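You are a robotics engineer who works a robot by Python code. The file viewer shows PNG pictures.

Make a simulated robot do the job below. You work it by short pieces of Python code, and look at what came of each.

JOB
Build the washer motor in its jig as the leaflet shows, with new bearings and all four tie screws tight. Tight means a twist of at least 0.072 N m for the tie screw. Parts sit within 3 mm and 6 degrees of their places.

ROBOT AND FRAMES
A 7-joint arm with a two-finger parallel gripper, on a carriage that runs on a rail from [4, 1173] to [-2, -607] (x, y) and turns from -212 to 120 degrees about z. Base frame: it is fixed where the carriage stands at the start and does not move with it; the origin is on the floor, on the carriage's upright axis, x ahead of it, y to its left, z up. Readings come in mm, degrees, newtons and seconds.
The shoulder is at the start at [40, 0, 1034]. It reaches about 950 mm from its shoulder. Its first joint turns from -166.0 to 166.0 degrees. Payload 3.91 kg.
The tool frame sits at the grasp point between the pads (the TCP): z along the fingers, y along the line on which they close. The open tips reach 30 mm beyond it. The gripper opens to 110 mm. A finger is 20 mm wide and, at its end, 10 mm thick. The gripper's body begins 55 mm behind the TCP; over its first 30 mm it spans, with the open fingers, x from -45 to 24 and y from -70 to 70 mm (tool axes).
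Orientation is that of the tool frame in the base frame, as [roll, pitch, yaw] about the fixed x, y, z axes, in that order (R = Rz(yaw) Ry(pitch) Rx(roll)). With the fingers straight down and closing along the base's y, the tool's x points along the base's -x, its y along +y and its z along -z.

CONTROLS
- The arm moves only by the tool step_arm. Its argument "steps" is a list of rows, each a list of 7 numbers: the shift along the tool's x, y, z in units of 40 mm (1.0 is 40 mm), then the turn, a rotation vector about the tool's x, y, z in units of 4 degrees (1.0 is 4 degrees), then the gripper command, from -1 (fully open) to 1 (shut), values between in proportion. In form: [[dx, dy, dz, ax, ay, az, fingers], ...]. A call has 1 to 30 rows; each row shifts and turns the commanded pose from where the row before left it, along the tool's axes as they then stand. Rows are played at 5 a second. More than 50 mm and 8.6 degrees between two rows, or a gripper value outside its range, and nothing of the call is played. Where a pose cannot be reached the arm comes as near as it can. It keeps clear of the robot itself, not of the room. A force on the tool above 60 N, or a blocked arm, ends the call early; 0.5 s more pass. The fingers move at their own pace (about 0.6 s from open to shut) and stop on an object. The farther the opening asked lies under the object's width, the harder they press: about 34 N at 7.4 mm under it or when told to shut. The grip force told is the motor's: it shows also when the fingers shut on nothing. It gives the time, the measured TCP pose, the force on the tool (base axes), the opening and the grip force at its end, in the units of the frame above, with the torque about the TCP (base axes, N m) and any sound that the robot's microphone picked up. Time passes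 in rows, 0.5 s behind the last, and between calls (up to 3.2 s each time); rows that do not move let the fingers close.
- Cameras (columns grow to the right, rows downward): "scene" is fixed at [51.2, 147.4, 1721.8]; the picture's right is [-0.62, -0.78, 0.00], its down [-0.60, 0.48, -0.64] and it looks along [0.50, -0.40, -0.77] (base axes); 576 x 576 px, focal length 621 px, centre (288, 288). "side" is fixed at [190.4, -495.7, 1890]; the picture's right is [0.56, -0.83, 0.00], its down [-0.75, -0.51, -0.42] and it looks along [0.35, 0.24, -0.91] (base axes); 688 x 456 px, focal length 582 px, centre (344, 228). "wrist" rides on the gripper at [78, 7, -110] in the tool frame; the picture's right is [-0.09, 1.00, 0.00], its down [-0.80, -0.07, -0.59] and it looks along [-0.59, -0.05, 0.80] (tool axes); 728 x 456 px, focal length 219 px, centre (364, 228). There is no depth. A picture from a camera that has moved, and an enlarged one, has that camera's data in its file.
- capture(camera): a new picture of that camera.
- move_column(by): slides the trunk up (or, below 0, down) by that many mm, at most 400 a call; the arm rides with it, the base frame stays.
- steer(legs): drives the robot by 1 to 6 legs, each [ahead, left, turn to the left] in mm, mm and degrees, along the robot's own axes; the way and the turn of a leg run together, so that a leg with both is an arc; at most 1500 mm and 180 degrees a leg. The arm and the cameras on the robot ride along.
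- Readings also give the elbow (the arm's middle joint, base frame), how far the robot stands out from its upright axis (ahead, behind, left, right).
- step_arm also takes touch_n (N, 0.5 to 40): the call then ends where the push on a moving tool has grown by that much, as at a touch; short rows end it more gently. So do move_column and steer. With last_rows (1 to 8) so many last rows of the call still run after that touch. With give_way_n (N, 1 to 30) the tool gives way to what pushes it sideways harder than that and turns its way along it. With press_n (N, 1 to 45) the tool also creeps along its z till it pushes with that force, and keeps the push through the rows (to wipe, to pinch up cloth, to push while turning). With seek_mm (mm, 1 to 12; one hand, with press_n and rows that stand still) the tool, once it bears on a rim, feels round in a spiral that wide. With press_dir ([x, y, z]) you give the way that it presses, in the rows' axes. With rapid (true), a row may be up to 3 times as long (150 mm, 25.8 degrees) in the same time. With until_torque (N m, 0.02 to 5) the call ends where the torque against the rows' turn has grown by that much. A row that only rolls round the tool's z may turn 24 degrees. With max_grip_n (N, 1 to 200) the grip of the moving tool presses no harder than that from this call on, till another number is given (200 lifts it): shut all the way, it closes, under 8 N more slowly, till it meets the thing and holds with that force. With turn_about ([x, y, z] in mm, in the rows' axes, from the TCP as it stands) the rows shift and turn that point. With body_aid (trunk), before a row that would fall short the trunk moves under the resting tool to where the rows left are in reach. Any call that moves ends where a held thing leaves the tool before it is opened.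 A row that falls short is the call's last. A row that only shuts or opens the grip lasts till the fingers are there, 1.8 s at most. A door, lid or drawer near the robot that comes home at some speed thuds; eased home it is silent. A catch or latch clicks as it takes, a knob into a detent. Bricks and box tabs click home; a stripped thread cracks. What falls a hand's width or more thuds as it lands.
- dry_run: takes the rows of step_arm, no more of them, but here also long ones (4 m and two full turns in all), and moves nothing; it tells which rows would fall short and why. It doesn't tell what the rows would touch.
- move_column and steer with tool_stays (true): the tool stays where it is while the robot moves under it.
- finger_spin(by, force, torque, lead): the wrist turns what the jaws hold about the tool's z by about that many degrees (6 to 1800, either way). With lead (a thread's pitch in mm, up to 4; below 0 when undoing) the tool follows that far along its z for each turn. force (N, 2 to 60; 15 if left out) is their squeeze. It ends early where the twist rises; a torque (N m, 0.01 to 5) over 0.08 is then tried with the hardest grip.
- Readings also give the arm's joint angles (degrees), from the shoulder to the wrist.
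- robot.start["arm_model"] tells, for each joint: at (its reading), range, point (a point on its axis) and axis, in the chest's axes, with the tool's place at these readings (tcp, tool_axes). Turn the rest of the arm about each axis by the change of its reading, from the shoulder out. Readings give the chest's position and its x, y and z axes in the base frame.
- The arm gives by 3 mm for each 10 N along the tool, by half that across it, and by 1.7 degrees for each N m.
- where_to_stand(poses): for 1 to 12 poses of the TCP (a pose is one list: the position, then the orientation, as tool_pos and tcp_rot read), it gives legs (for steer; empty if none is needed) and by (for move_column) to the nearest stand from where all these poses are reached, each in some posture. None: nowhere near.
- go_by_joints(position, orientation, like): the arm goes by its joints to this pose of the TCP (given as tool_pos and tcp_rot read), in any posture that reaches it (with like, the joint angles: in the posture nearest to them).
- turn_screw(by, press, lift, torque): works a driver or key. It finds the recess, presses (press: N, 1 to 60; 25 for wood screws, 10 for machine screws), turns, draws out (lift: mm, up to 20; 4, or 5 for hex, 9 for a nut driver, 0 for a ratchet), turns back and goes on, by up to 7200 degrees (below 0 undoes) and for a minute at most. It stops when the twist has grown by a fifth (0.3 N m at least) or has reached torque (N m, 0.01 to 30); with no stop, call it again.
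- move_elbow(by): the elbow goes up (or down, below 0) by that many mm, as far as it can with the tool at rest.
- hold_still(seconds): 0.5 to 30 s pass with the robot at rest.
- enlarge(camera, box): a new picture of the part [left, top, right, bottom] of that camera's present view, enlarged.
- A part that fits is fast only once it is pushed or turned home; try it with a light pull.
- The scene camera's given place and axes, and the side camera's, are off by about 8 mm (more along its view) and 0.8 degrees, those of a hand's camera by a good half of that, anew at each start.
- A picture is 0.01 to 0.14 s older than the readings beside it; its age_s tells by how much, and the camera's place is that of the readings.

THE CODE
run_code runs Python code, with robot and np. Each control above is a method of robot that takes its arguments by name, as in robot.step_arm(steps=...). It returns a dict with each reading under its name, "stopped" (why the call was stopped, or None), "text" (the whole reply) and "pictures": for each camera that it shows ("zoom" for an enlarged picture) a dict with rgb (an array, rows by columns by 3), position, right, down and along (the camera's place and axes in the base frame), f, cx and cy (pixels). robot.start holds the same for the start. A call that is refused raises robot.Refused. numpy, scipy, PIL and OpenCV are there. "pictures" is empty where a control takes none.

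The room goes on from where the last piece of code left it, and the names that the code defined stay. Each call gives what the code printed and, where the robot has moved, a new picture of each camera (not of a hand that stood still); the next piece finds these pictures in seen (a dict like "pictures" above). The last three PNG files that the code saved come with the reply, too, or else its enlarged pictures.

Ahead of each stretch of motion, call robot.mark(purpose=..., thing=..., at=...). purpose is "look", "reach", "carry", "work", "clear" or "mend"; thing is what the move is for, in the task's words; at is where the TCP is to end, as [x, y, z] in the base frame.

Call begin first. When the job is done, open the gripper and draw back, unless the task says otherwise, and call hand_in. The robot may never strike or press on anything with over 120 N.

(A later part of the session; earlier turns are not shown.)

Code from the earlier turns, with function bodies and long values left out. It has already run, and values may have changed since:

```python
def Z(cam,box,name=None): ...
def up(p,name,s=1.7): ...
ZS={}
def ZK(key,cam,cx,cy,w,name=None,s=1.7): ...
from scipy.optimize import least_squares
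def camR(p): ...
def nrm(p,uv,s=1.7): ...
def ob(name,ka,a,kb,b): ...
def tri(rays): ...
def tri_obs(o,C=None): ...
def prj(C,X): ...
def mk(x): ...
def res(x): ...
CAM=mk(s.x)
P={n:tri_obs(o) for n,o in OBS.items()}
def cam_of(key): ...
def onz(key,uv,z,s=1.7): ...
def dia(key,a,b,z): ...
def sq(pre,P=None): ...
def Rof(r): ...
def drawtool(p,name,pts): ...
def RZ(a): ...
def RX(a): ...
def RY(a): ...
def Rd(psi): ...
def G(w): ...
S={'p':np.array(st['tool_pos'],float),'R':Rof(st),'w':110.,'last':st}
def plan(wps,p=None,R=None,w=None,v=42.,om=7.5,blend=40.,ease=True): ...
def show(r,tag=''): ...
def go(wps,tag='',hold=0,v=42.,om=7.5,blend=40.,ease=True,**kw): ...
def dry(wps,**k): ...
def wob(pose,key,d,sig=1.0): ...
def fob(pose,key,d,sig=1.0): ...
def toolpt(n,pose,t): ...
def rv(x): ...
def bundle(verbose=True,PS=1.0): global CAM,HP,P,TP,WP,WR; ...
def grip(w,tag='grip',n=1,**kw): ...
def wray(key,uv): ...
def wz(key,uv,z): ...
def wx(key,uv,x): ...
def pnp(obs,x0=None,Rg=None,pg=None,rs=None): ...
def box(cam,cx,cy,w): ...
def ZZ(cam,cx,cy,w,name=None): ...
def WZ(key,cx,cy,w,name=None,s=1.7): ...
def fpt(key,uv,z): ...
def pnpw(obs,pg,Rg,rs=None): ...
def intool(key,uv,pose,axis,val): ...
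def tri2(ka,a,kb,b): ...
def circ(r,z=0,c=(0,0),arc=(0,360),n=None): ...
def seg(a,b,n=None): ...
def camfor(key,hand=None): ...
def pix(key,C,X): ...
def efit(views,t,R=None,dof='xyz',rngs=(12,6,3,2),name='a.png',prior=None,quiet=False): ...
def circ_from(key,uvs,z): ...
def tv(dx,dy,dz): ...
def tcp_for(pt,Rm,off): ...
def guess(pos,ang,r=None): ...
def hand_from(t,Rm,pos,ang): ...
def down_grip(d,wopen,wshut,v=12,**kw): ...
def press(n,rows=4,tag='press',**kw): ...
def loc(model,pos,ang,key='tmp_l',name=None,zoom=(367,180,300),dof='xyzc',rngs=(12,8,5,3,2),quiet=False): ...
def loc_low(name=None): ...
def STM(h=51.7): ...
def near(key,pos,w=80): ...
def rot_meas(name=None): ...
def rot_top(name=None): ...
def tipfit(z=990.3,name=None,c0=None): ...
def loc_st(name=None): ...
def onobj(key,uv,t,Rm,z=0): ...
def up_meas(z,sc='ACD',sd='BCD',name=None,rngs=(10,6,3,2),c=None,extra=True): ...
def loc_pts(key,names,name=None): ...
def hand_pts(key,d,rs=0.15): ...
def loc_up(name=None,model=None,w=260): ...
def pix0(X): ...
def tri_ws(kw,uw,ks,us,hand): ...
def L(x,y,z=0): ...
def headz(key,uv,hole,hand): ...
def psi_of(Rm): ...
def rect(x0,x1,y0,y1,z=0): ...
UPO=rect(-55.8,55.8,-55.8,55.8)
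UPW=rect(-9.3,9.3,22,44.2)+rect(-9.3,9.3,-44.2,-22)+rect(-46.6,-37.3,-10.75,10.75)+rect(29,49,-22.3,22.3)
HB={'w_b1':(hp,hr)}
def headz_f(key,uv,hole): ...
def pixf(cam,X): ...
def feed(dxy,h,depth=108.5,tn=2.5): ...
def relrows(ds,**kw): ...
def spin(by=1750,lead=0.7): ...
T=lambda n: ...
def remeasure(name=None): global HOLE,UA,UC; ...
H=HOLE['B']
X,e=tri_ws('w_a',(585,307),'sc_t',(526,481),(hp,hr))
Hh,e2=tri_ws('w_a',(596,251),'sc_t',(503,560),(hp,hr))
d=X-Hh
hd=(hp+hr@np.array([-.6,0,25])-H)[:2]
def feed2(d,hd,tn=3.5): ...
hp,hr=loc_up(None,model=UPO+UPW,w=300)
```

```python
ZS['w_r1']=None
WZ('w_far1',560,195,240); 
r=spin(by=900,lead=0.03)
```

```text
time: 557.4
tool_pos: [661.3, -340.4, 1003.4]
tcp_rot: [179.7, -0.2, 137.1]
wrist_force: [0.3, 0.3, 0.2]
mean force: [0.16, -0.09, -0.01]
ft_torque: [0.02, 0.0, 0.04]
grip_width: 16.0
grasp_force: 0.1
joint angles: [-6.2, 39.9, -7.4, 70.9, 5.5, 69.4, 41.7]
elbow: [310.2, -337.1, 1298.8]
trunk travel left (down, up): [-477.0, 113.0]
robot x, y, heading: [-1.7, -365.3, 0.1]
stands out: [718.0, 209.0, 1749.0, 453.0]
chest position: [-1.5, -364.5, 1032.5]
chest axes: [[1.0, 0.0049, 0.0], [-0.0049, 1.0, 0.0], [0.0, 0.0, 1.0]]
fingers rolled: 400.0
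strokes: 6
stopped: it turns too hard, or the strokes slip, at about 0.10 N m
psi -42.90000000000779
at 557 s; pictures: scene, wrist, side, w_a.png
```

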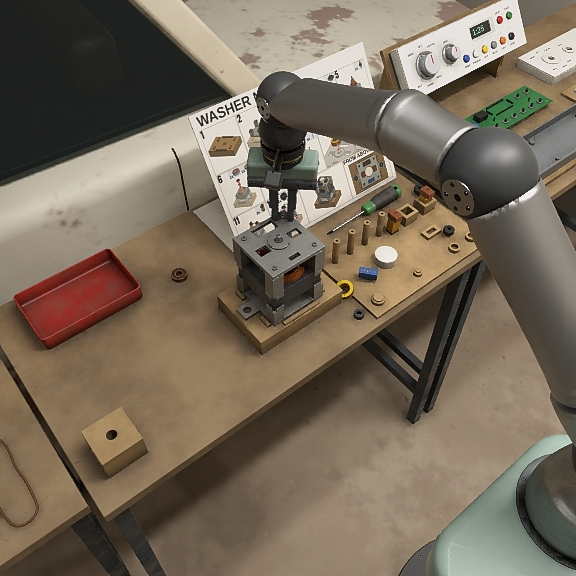

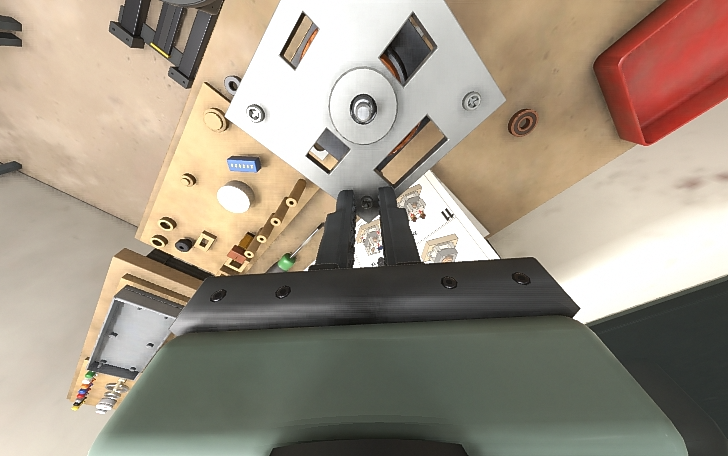

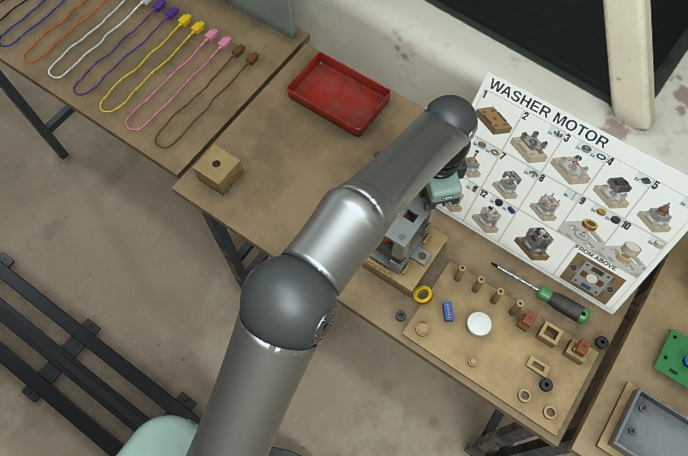

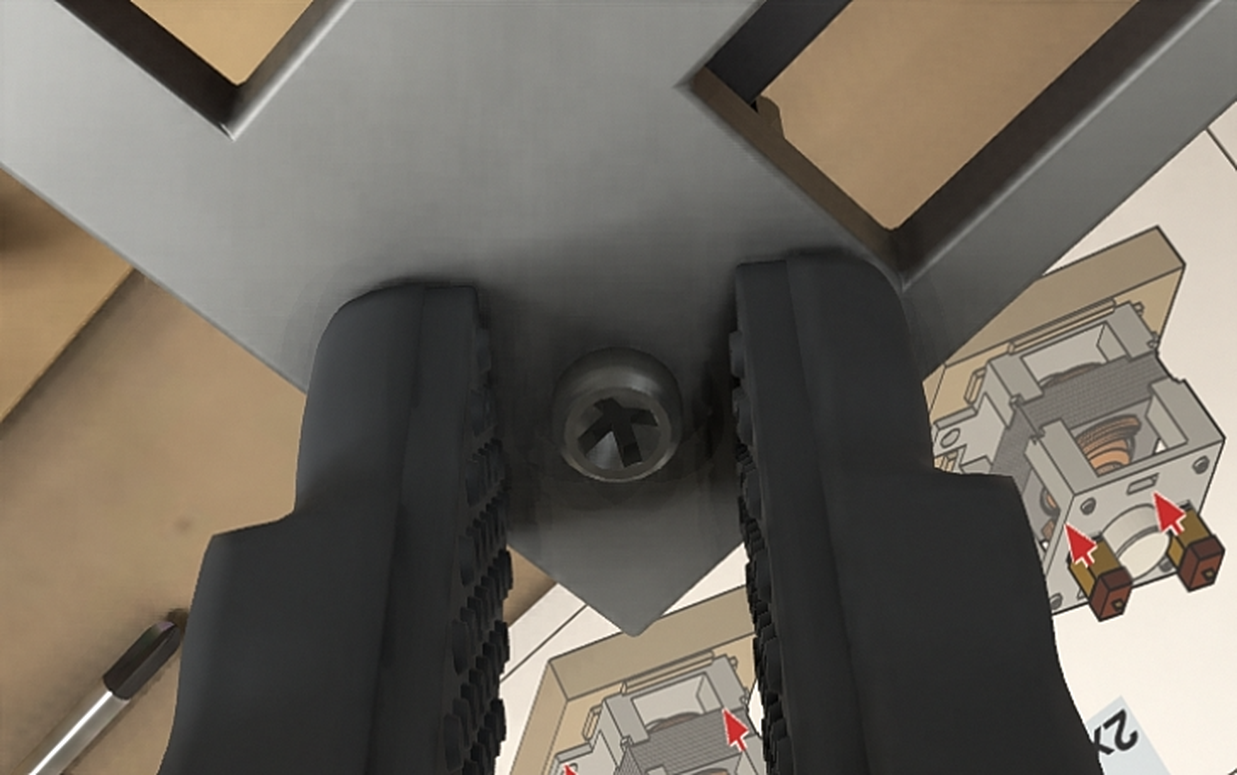

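```python
ZK('sc_c','scene',350,298,64,'sc_c.png'); ZK('sd_c','side',414,304,84,'sd_c.png')
```

```text
at 557 s; pictures: sc_c.png, sd_c.png
```

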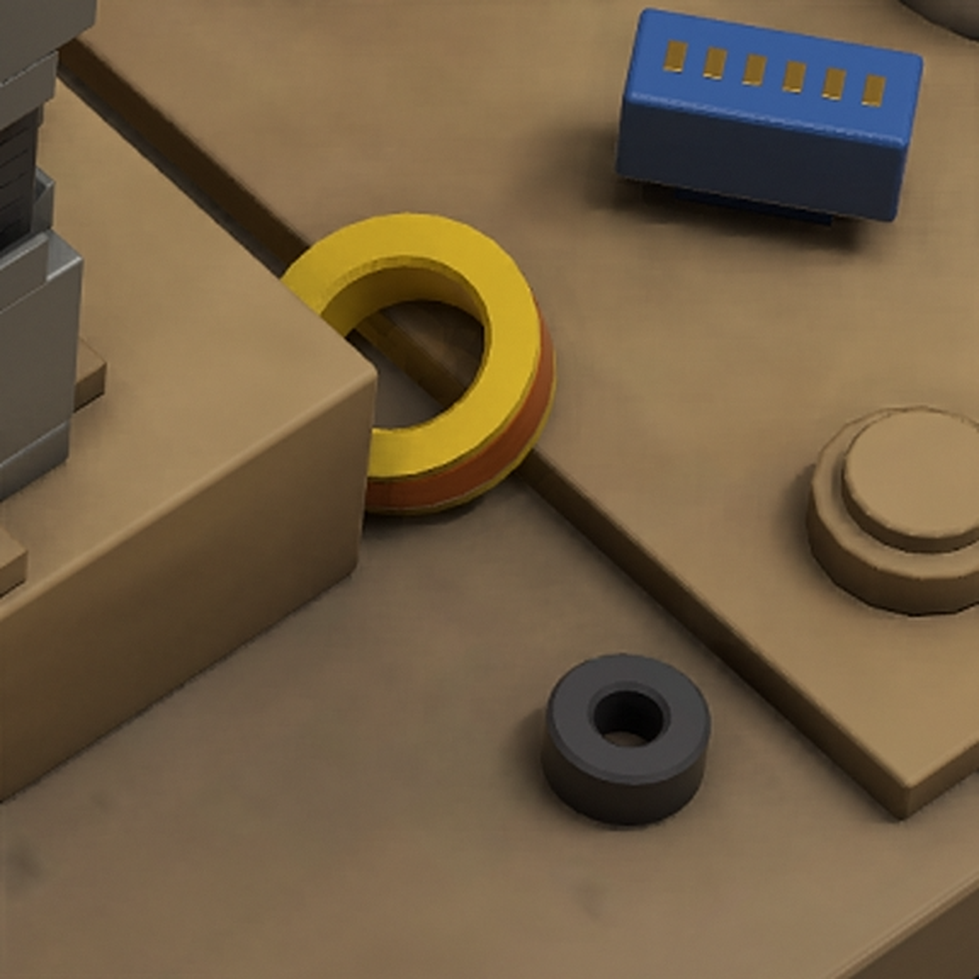

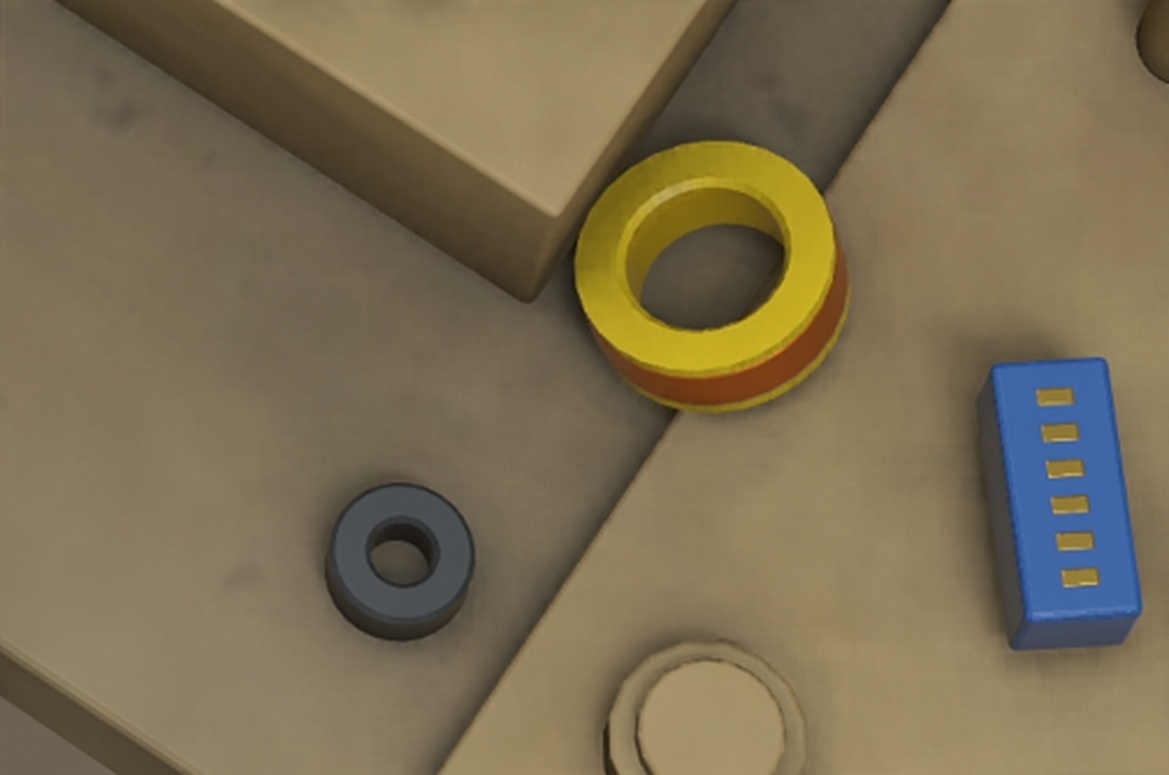

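```python
def camfor(key,hand=None):
    if key[:3] in('sc_','sd_'): return CAM[cam_of(key)]
    if hand is None and key[:2]=='W_': hand=HB[key]
    if hand is None: return (WP,WR)
    return (hand[0]+hand[1]@WP,WR@hand[1].T)
for k in list(HB):
    if k[:2]=='w_': HB['W_'+k[2:]]=HB[k]; ZS['W_'+k[2:]]=ZS[k]
def ray(key,uv):
    C=camfor(key); d=C[1].T@np.r_[nrm(ZS[key],uv),1]; return C[0],d/np.linalg.norm(d)
def triN(obs):
    R_=[ray(k,uv) for k,uv in obs]; X=tri(R_); return X,[round(float(np.linalg.norm(np.cross(X-o,d))),2) for o,d in R_]
def ringfit(obs,c0,r0,tilt0=(0,0),free_tilt=True):
    """obs: list of (key,ring index,[uv]); rings concentric & coplanar"""
    def f(x):
        n=rv([x[3],x[4],0])@[0,0,1]; e=[]
        for k,i,uvs in obs:
            for uv in uvs:
                o,d=ray(k,uv); X=o+d*((x[:3]-o)@n)/(d@n); e.append(np.linalg.norm(X-x[:3])-x[5+i])
        if not free_tilt: e+=[(x[3]-tilt0[0])*10,(x[4]-tilt0[1])*10]
        return np.array(e)
    q=least_squares(f,np.r_[c0,tilt0,r0]); print('ring',q.x,'rms',np.sqrt(np.mean(q.fun**2))); return q.x
x=ringfit([('sd_c',0,[(575,270),(610,185),(715,141),(805,175),(836,255),(790,340),(695,372),(610,343)]),
 ('sd_c',1,[(617,262),(650,198),(712,178),(770,200),(792,255),(765,308),(703,331),(642,312)]),
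 ('sc_c',0,[(310,246),(410,212),(500,248),(540,335),(505,420),(400,474)]),
 ('sc_c',1,[(415,257),(475,280),(491,335),(460,405),(390,433),(340,285)]),
 ('W_coil1',0,[(587,300),(610,210),(900,190),(957,320),(900,470),(780,525),(650,465)]),
 ('W_coil1',1,[(647,315),(680,225),(770,184),(860,230),(897,325),(860,425),(780,459),(685,410)])],(562,-411,819),(18,11),(-14,0))
COIL=x
x=ringfit([('sd_c',0,[(329,555),(400,483),(475,552),(403,622),(350,505),(455,505)]),('sd_c',1,[(366,553),(402,517),(439,552),(402,588)]),
 ('sc_c',0,[(546,718),(628,653),(711,718),(628,782)]),('sc_c',1,[(587,715),(629,681),(670,715),(629,748)]),
 ('W_coil1',0,[(85,190),(160,109),(270,180),(299,260),(228,337),(120,280)]),('W_coil1',1,[(135,210),(175,169),(243,240),(205,283)])],(507.4,-398.5,810.4),(10,5),free_tilt=False)
MAG=x
print('connector corners')
CON=[triN(o) for o in ([('sd_c',(993,365)),('sc_c',(627,98)),('W_con1',(654,267))],[('sd_c',(1106,358)),('sc_c',(643,9)),('W_con1',(768,372))],
 [('sd_c',(1142,612)),('sc_c',(923,56)),('W_con1',(566,574))],[('sd_c',(1023,619)),('sc_c',(905,146)),('W_con1',(452,483))])]
for c in CON: print(c)
Q=np.array([c[0] for c in CON]); print(Q.mean(0),np.linalg.norm(Q[0]-Q[1]),np.linalg.norm(Q[1]-Q[2]),np.degrees(np.arctan2(*((Q[0]+Q[1]-Q[2]-Q[3])[[1,0]]))))
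```

```text
ring [ 564.33 -411.33  818.05  -20.34   -0.35   18.04   12.08] rms 0.2890032915532727
ring [ 507.6  -399.09  809.7    -0.      0.      9.92    5.03] rms 0.2407407431045696
connector corners
(array([ 568.57, -452.56,  831.19]), [0.31, 0.19, 0.28])
(array([ 578.02, -464.5 ,  831.45]), [0.2, 0.25, 0.43])
(array([ 550.22, -486.32,  831.46]), [0.24, 0.13, 0.27])
(array([ 540.67, -474.04,  831.52]), [0.59, 0.03, 0.57])
[ 559.37 -469.35  831.4 ] 15.229415439052882 35.337897751001506 37.862149359293014
at 557 s; pictures: none, as the robot has not moved
```

```python
S['p']=np.array([660.6,-340.5,1005.0])
M=np.array([507.6,-399.0,810.0])
robot.mark(purpose='reach',thing='magnet ring',at=[507.6,-399.0,833.0])
wps=[(S['p']+[0,0,28],S['R'],16),(np.array([560,-402,1030.]),Rd(-72),28),(np.array([M[0],M[1],950.]),Rd(-90),32),(np.array([M[0],M[1],849.]),Rd(-90),32)]
dry(wps)
go(wps,'to magnet',hold=1)
WZ('w_a',367,190,120,'w_a.png')
ZK('sc_h1','scene',280,255,96,'sc_h1.png'); ZK('sd_h1','side',392,208,130,'sd_h1.png')
```

```text
11 every row is in reach
to magnet pos [507.6, -399.4, 846.7] cmd [ 507.6 -399.   849. ] rot err [ 0.1  0.  -0. ] F [0.2, 0.6, -0.8] T [0.0, -0.03, 0.02] w 31.9 gf 0.1 stopped None
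   > joints allow a turn about the tool's z of: [140.0, -310.0]
at 560 s; pictures: scene, wrist, side, w_a.png, sc_h1.png, sd_h1.png
```

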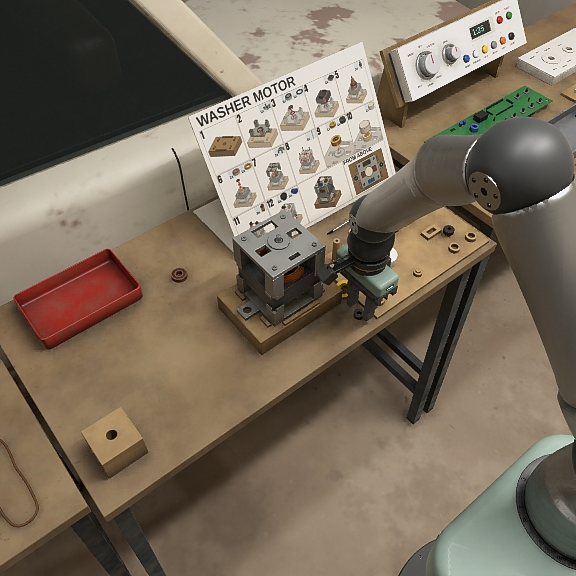

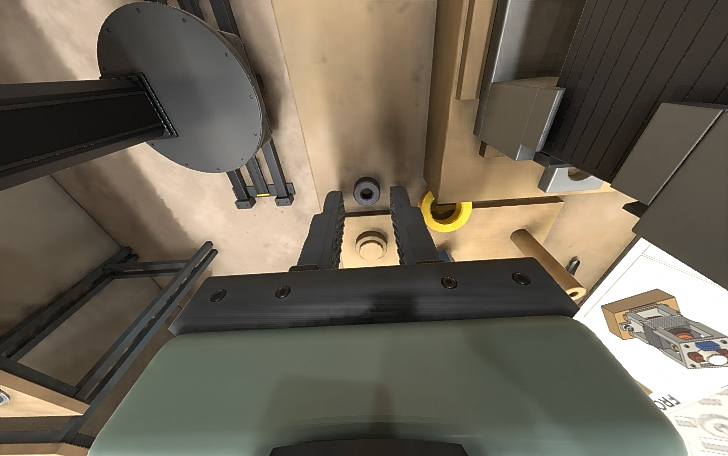

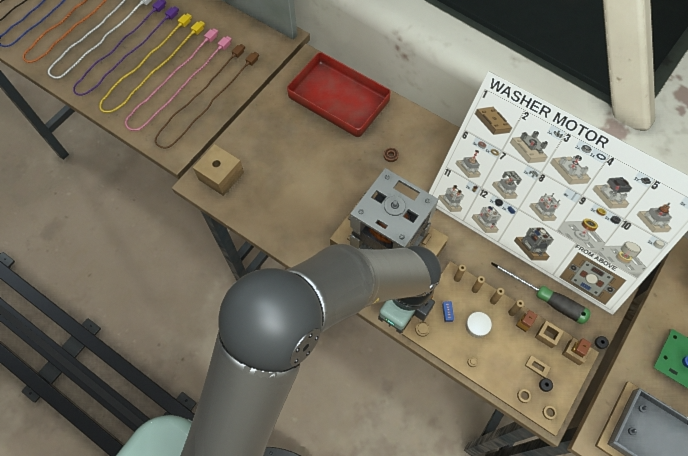

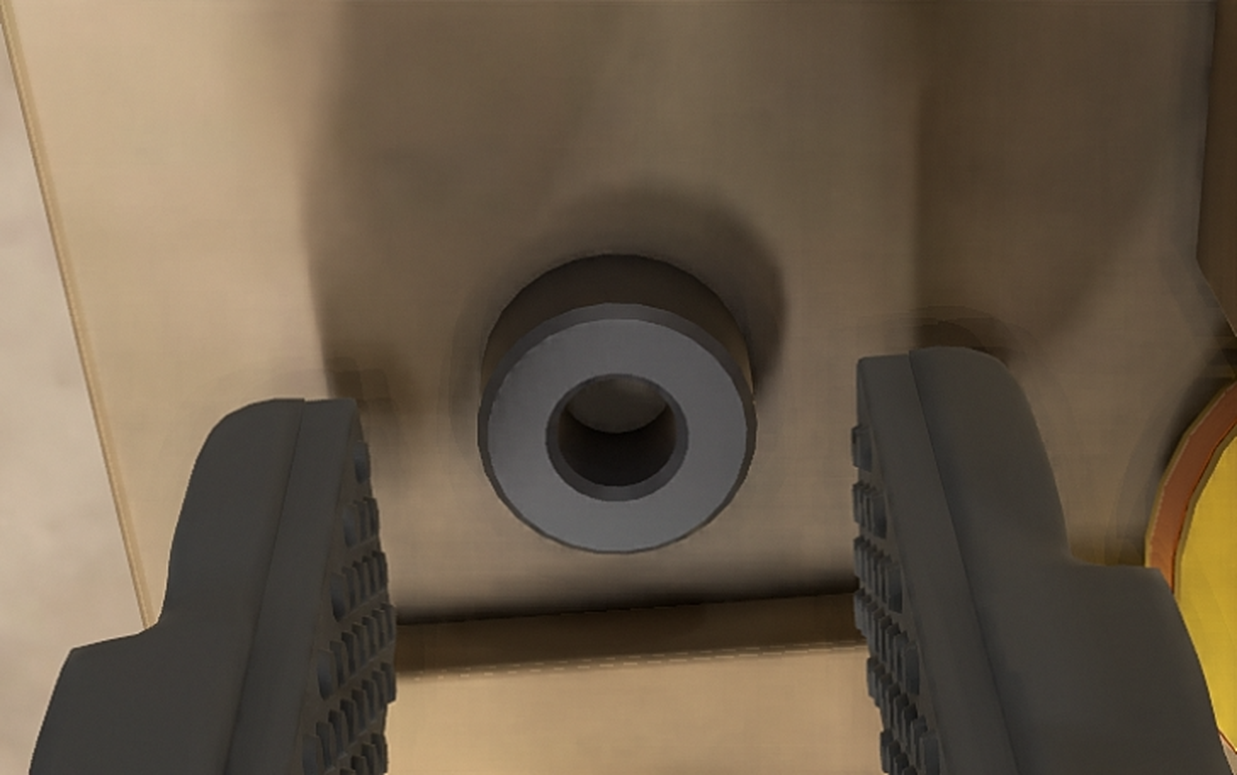

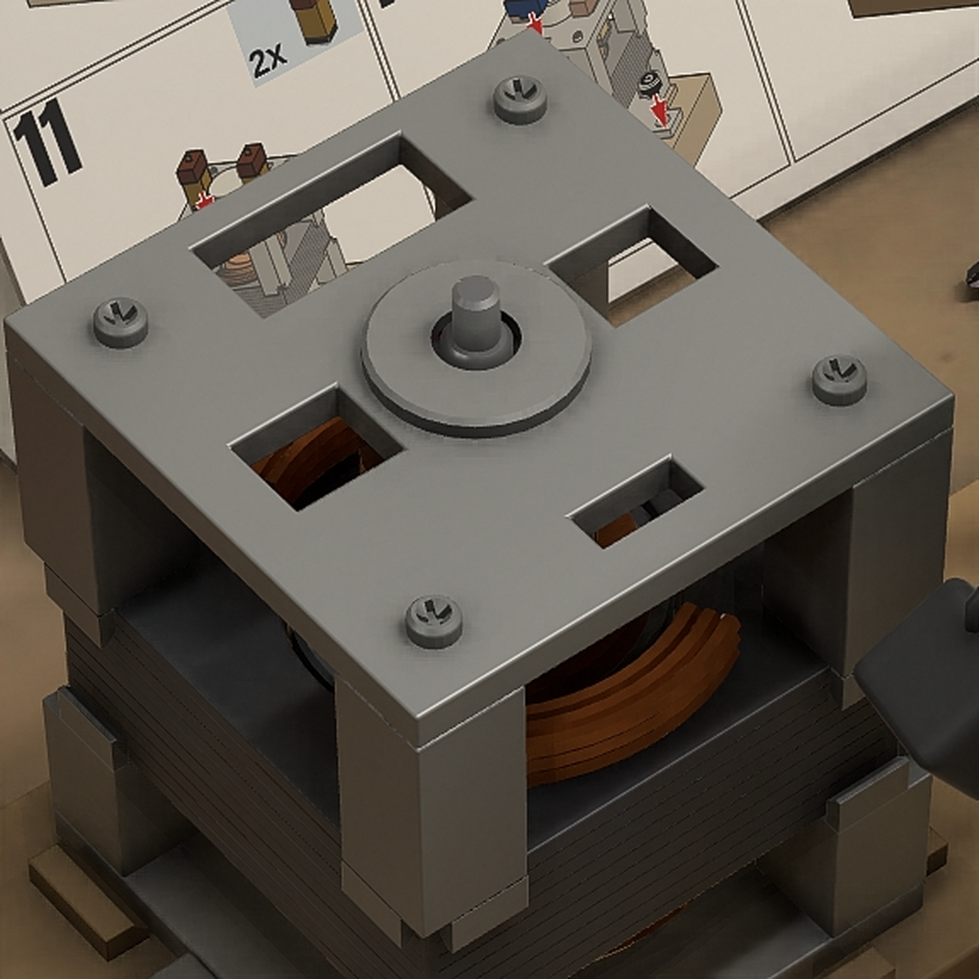

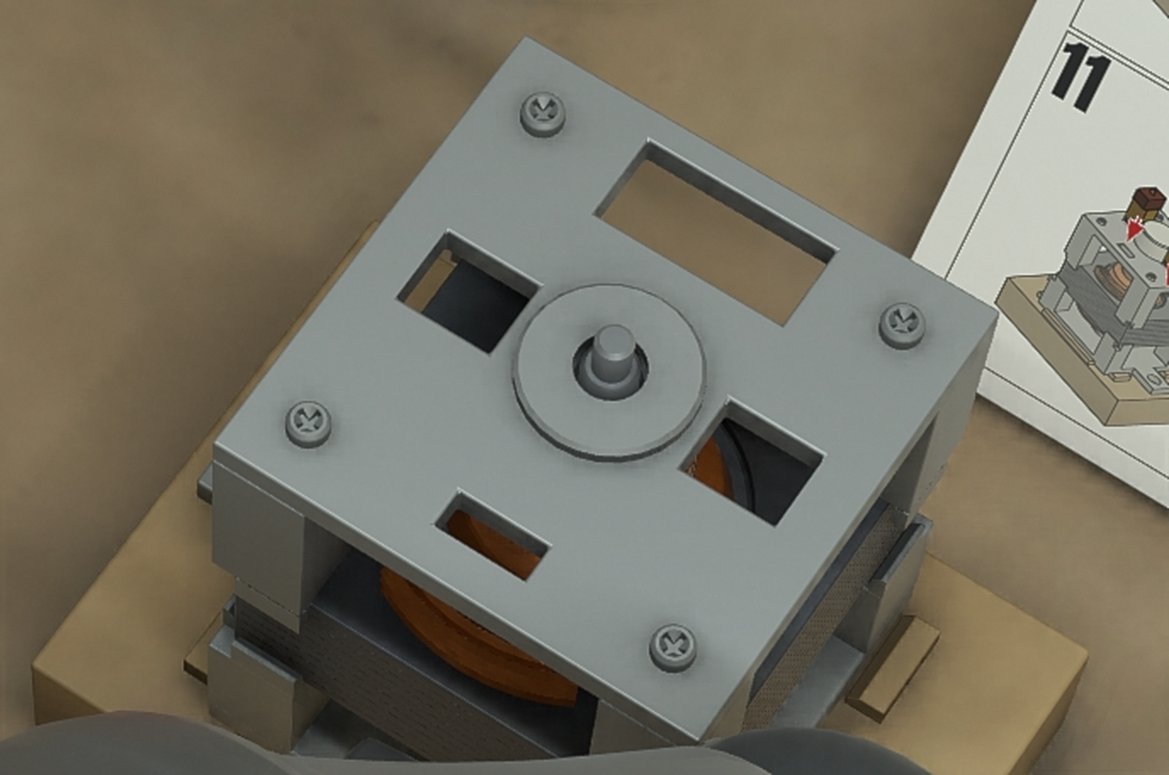

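```python
remeasure()
print(triN([('sc_h1',(476,291)),('sd_h1',(614,342))]))
WZ('w_b',420,200,240,'w_b.png')
```

```text
fit [ 618.85 -298.89  974.75] rot [0.   0.   0.13] inl 655 / 696
[ 618.85 -298.89  974.75] 0.026134793712964555
(array([ 618.8 , -298.91,  989.98]), [0.11, 0.11])
at 560 s; pictures: w_b.png
```

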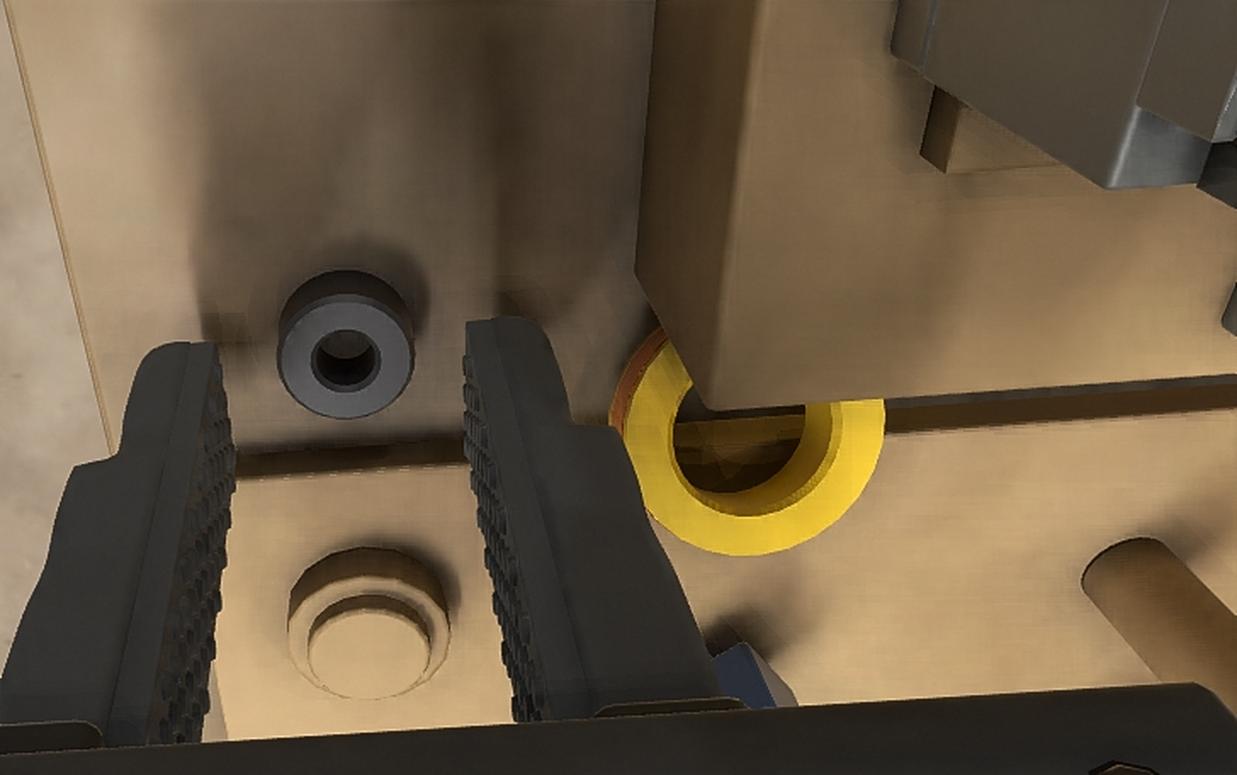

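```python
jc=P['jigC']; jcb=np.r_[jc[:2],801.3]
hp,hr=hand_pts('w_b',[(np.array([507.6,-399.0,810.0]),(346,359)),('peg1',(368,653)),(jc,(711,411)),(jcb,(636,272))],rs=0.15)
print(hp)
z=hp[2]-810.0
c,rad=circ_from('w_a',[(488,432),(747,430),(615,319),(618,551)],z); print(c,rad)
ZS['W_coil3']=ZS['w_b']; HB['W_coil3']=(hp,hr)
dz=hp[2]-(801.3+30+1.6)
print('dz',dz)
assert 12<dz<18
down_grip((c[0],c[1],dz),32,0)
WZ('w_a',367,190,120,'w_a.png')
```

```text
res [ 0.7   1.02 -0.87  1.3  -1.11 -2.61  1.44  1.03 -1.48 -0.01  0.41]
[ 507.23 -401.71  845.12]
[ 2.52  0.33 35.12] 9.20289835207024
dz 12.222295394281787
grip pos [507.4, -397.1, 834.8] cmd [ 507.93 -396.48  836.78] rot err [ 0.1  0.  -0. ] F [-0.3, 0.1, -0.3] T [0.0, 0.03, 0.0] w 19.1 gf 34.2 stopped None
   > mean force: [0.28, -0.36, -0.02]
   > joints allow a turn about the tool's z of: [140.0, -310.0]
at 562 s; pictures: scene, wrist, side, w_a.png
```

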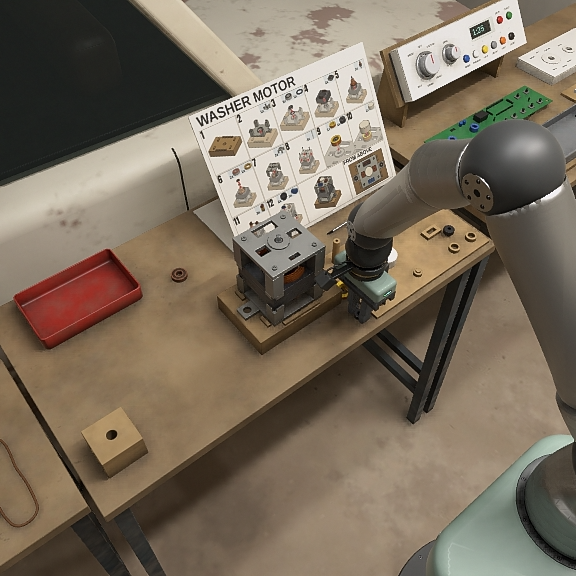

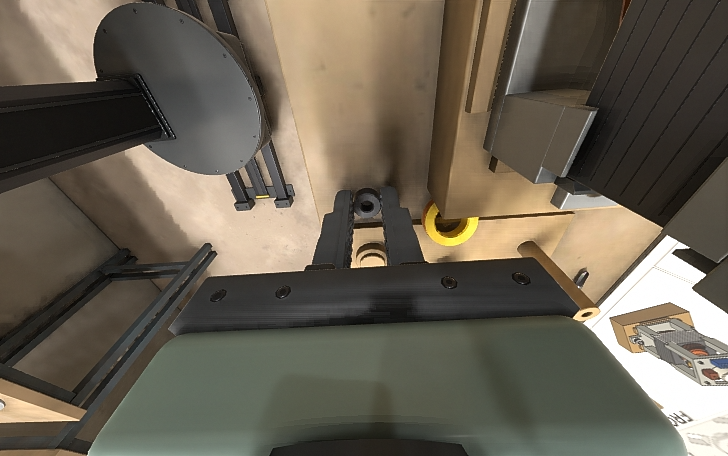

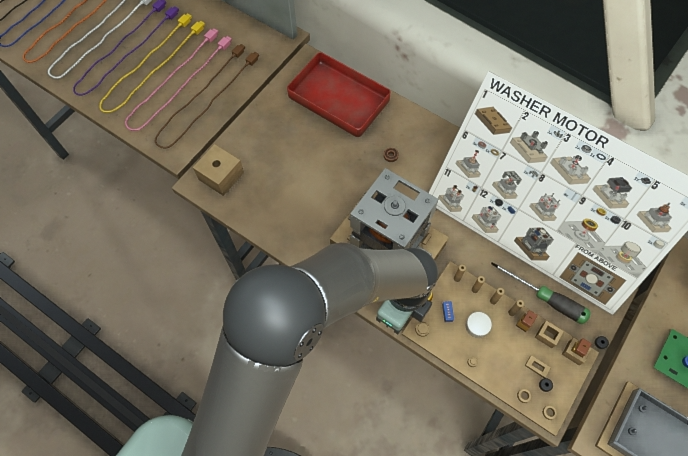

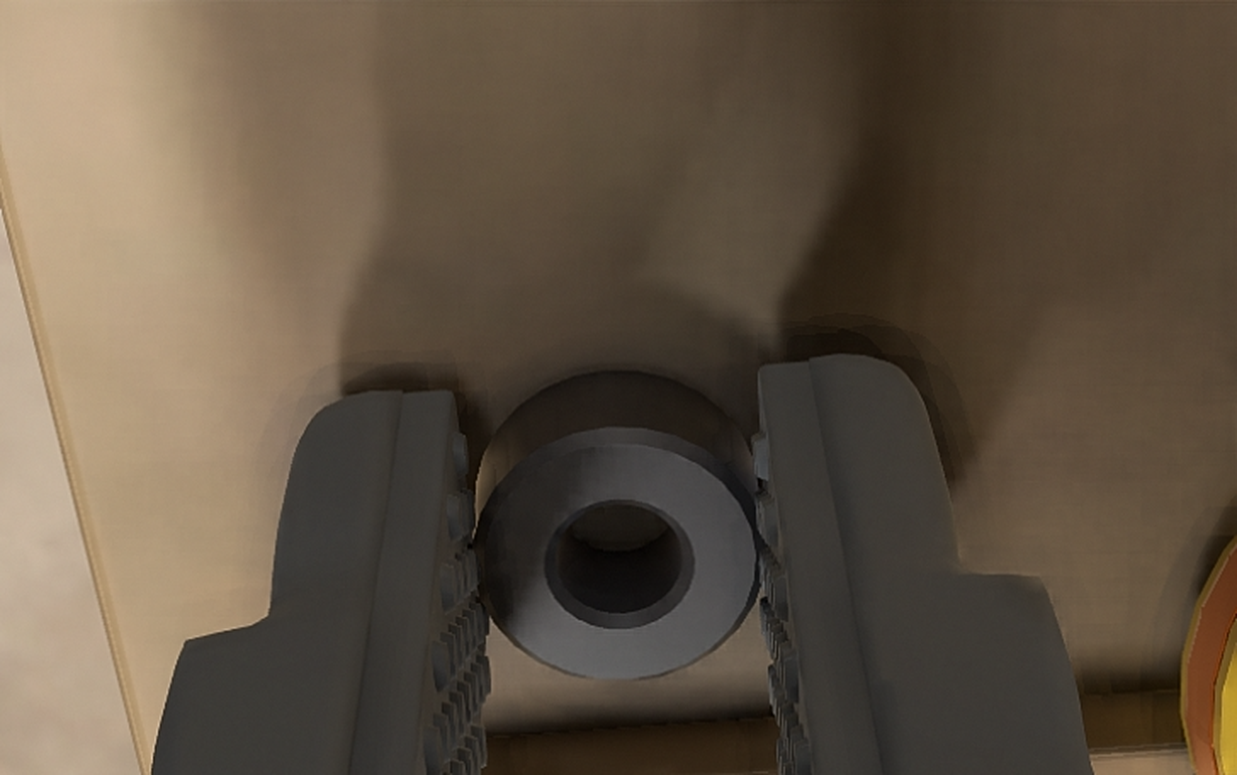

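```python
for z in (22,23,24,25):
    print(circ_from('w_a',[(620,444),(622,678),(484,560),(757,560)],z),circ_from('w_a',[(545,565),(695,562),(620,499),(620,629)],z))
SH=np.array([618.8,-298.9,990.0])
robot.mark(purpose='carry',thing='magnet ring',at=[618.8,-298.9,1010.5])
p=S['p'].copy()
wps=[(np.array([p[0],p[1],1038.]),None,0),(np.array([SH[0]-12,SH[1]-10,1040.]),None,0),(np.array([SH[0],SH[1],1028.5]),None,0)]
go(wps,'over shaft',hold=1,v=38)
hp,hr=loc_up('a.png',model=UPO+UPW,w=300)
WZ('w_a',367,190,120,'w_a.png')
u=pixf('scene',SH+[0,0,4]); ZK('sc_t','scene',u[0],u[1],48,'sc_t.png')
```

```text
(array([-0.03,  0.17, 22.  ]), np.float64(9.12188618012442)) (array([-0.04,  0.13, 22.  ]), np.float64(5.0432005628755965))
(array([-0.63,  0.13, 23.  ]), np.float64(9.191766259663947)) (array([-0.64,  0.1 , 23.  ]), np.float64(5.081835034903483))
(array([-1.23,  0.1 , 24.  ]), np.float64(9.26164633920348)) (array([-1.24,  0.07, 24.  ]), np.float64(5.120469506931363))
(array([-1.83,  0.07, 25.  ]), np.float64(9.331526418743001)) (array([-1.83,  0.04, 25.  ]), np.float64(5.159103978959243))
over shaft pos [619.9, -299.3, 1026.7] cmd [ 618.8 -298.9 1028.5] rot err [ 0.1  0.  -0. ] F [-1.4, -0.1, 0.0] T [0.0, -0.04, 0.0] w 19.1 gf 33.8 stopped None
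   > joints allow a turn about the tool's z of: [110.0, -300.0]
fit [ 0.82  0.67 52.55] rot [ 0.  -0.  -0.1] inl 301 / 348
hand [ 618.29 -299.71 1027.3 ] read [619.9, -299.3, 1026.7]
at 564 s; pictures: scene, wrist, side, a.png, w_a.png, sc_t.png
```

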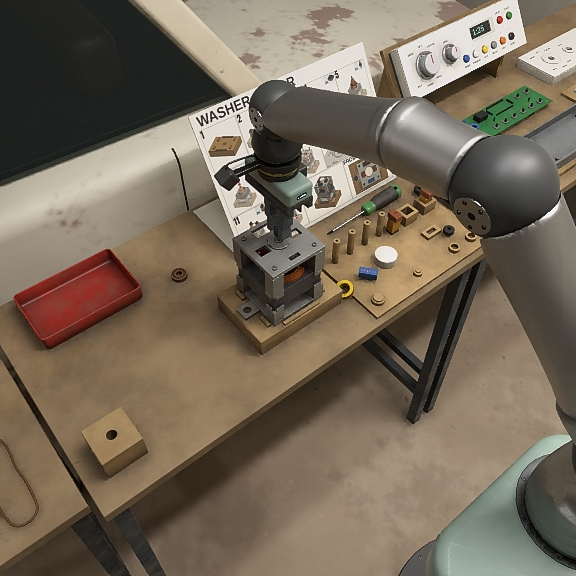

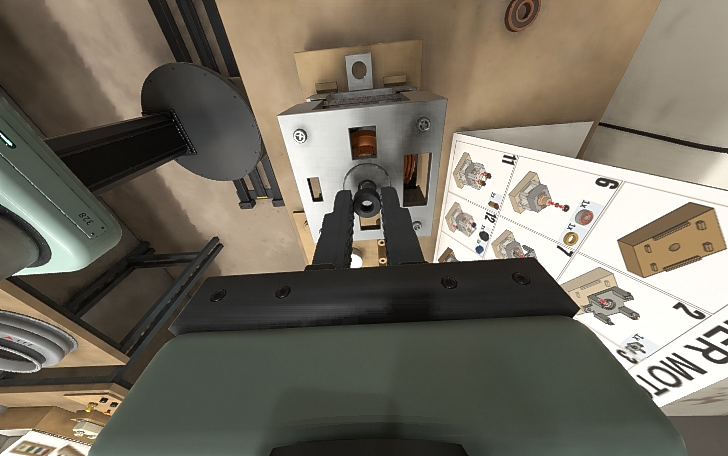

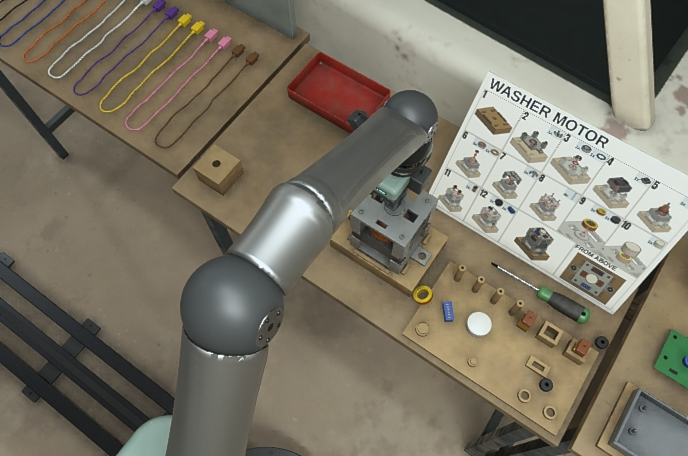

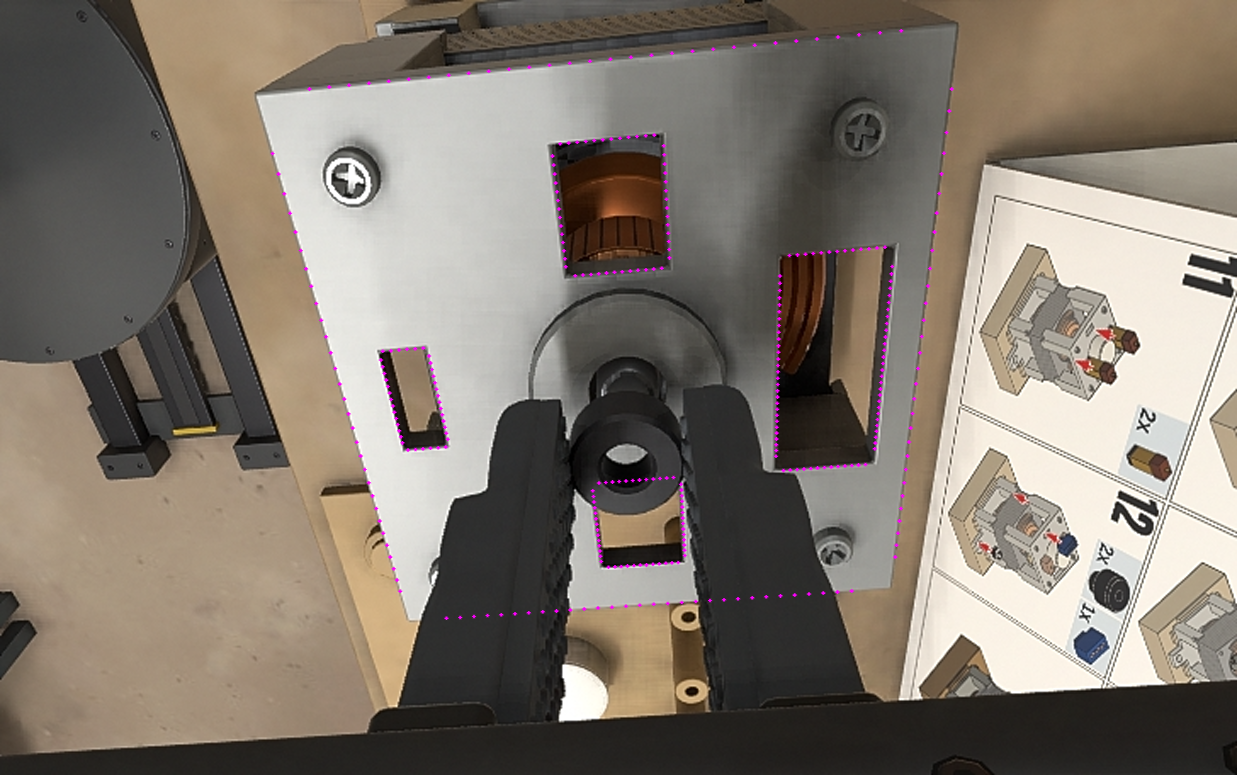

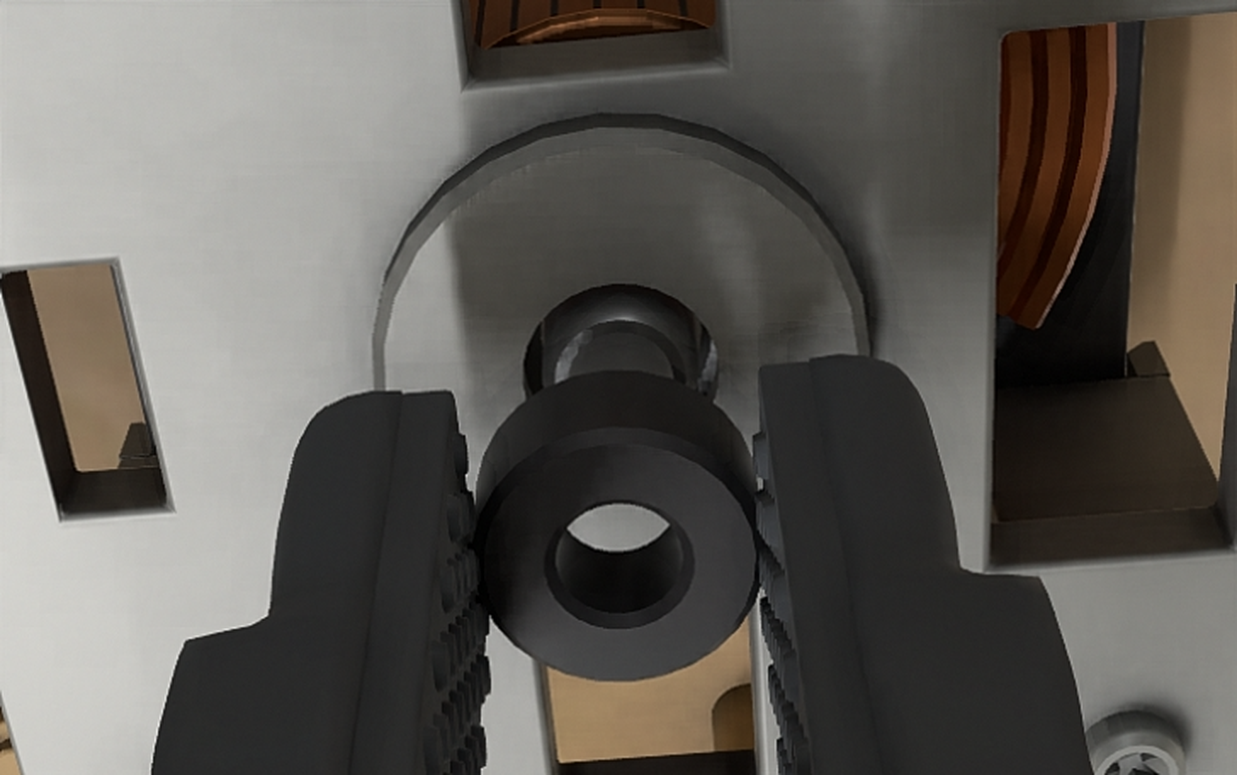

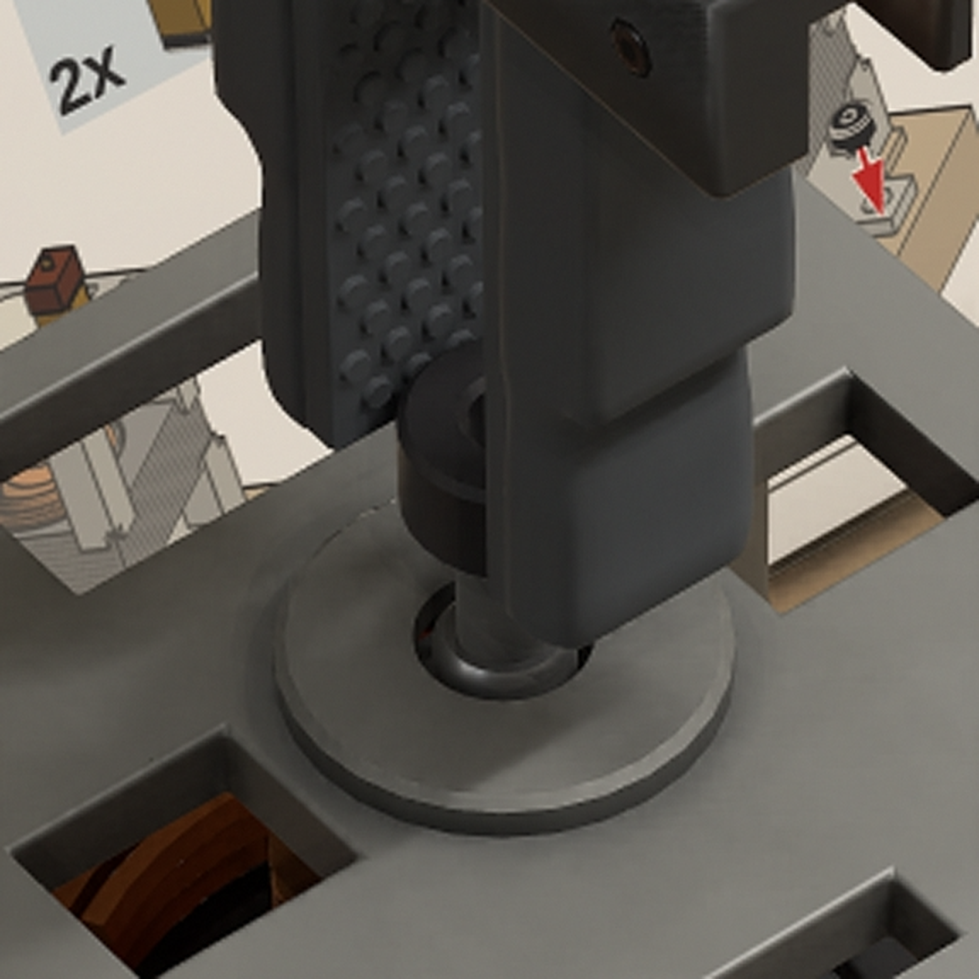

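```python
r=relrows([(0.4,1.6,-2.5),(0,0,-1.5),(0,0,-1.5),(0,0,-1.5),(0,0,-2),(0,0,-2.5),(0,0,-2.5),(0,0,-2),(0,0,-1.5),(0,0,-1.5)],touch_n=4)
hp,hr=loc_up(None,model=UPO+UPW,w=300); print('magnet bottom',hp[2]-31.8)
WZ('w_a',367,190,120,'w_a.png')
```

```text
rel pos [618.7, -297.1, 1021.9] cmd [ 618.7 -297.1 1021.9] rot err [ 0.1  0.  -0. ] F [1.1, -0.9, -0.5] T [-0.03, 0.0, 0.03] w 19.1 gf 34.0 stopped stopped in row 6: the force on the tool changed by as much as was asked; the commanded pose now lies on the row's line, as far along as the tool got
   > joints allow a turn about the tool's z of: [110.0, -300.0]
   > stopped in row 6: the force on the tool changed by as much as was asked; the commanded pose now lies on the row's line, as far along as the tool got
fit [-1.05  0.56 46.87] rot [-0.   -0.   -0.05] inl 291 / 348
hand [ 618.39 -297.83 1021.63] read [618.7, -297.1, 1021.9]
magnet bottom 989.8274710564043
at 566 s; pictures: scene, wrist, side, w_a.png
```

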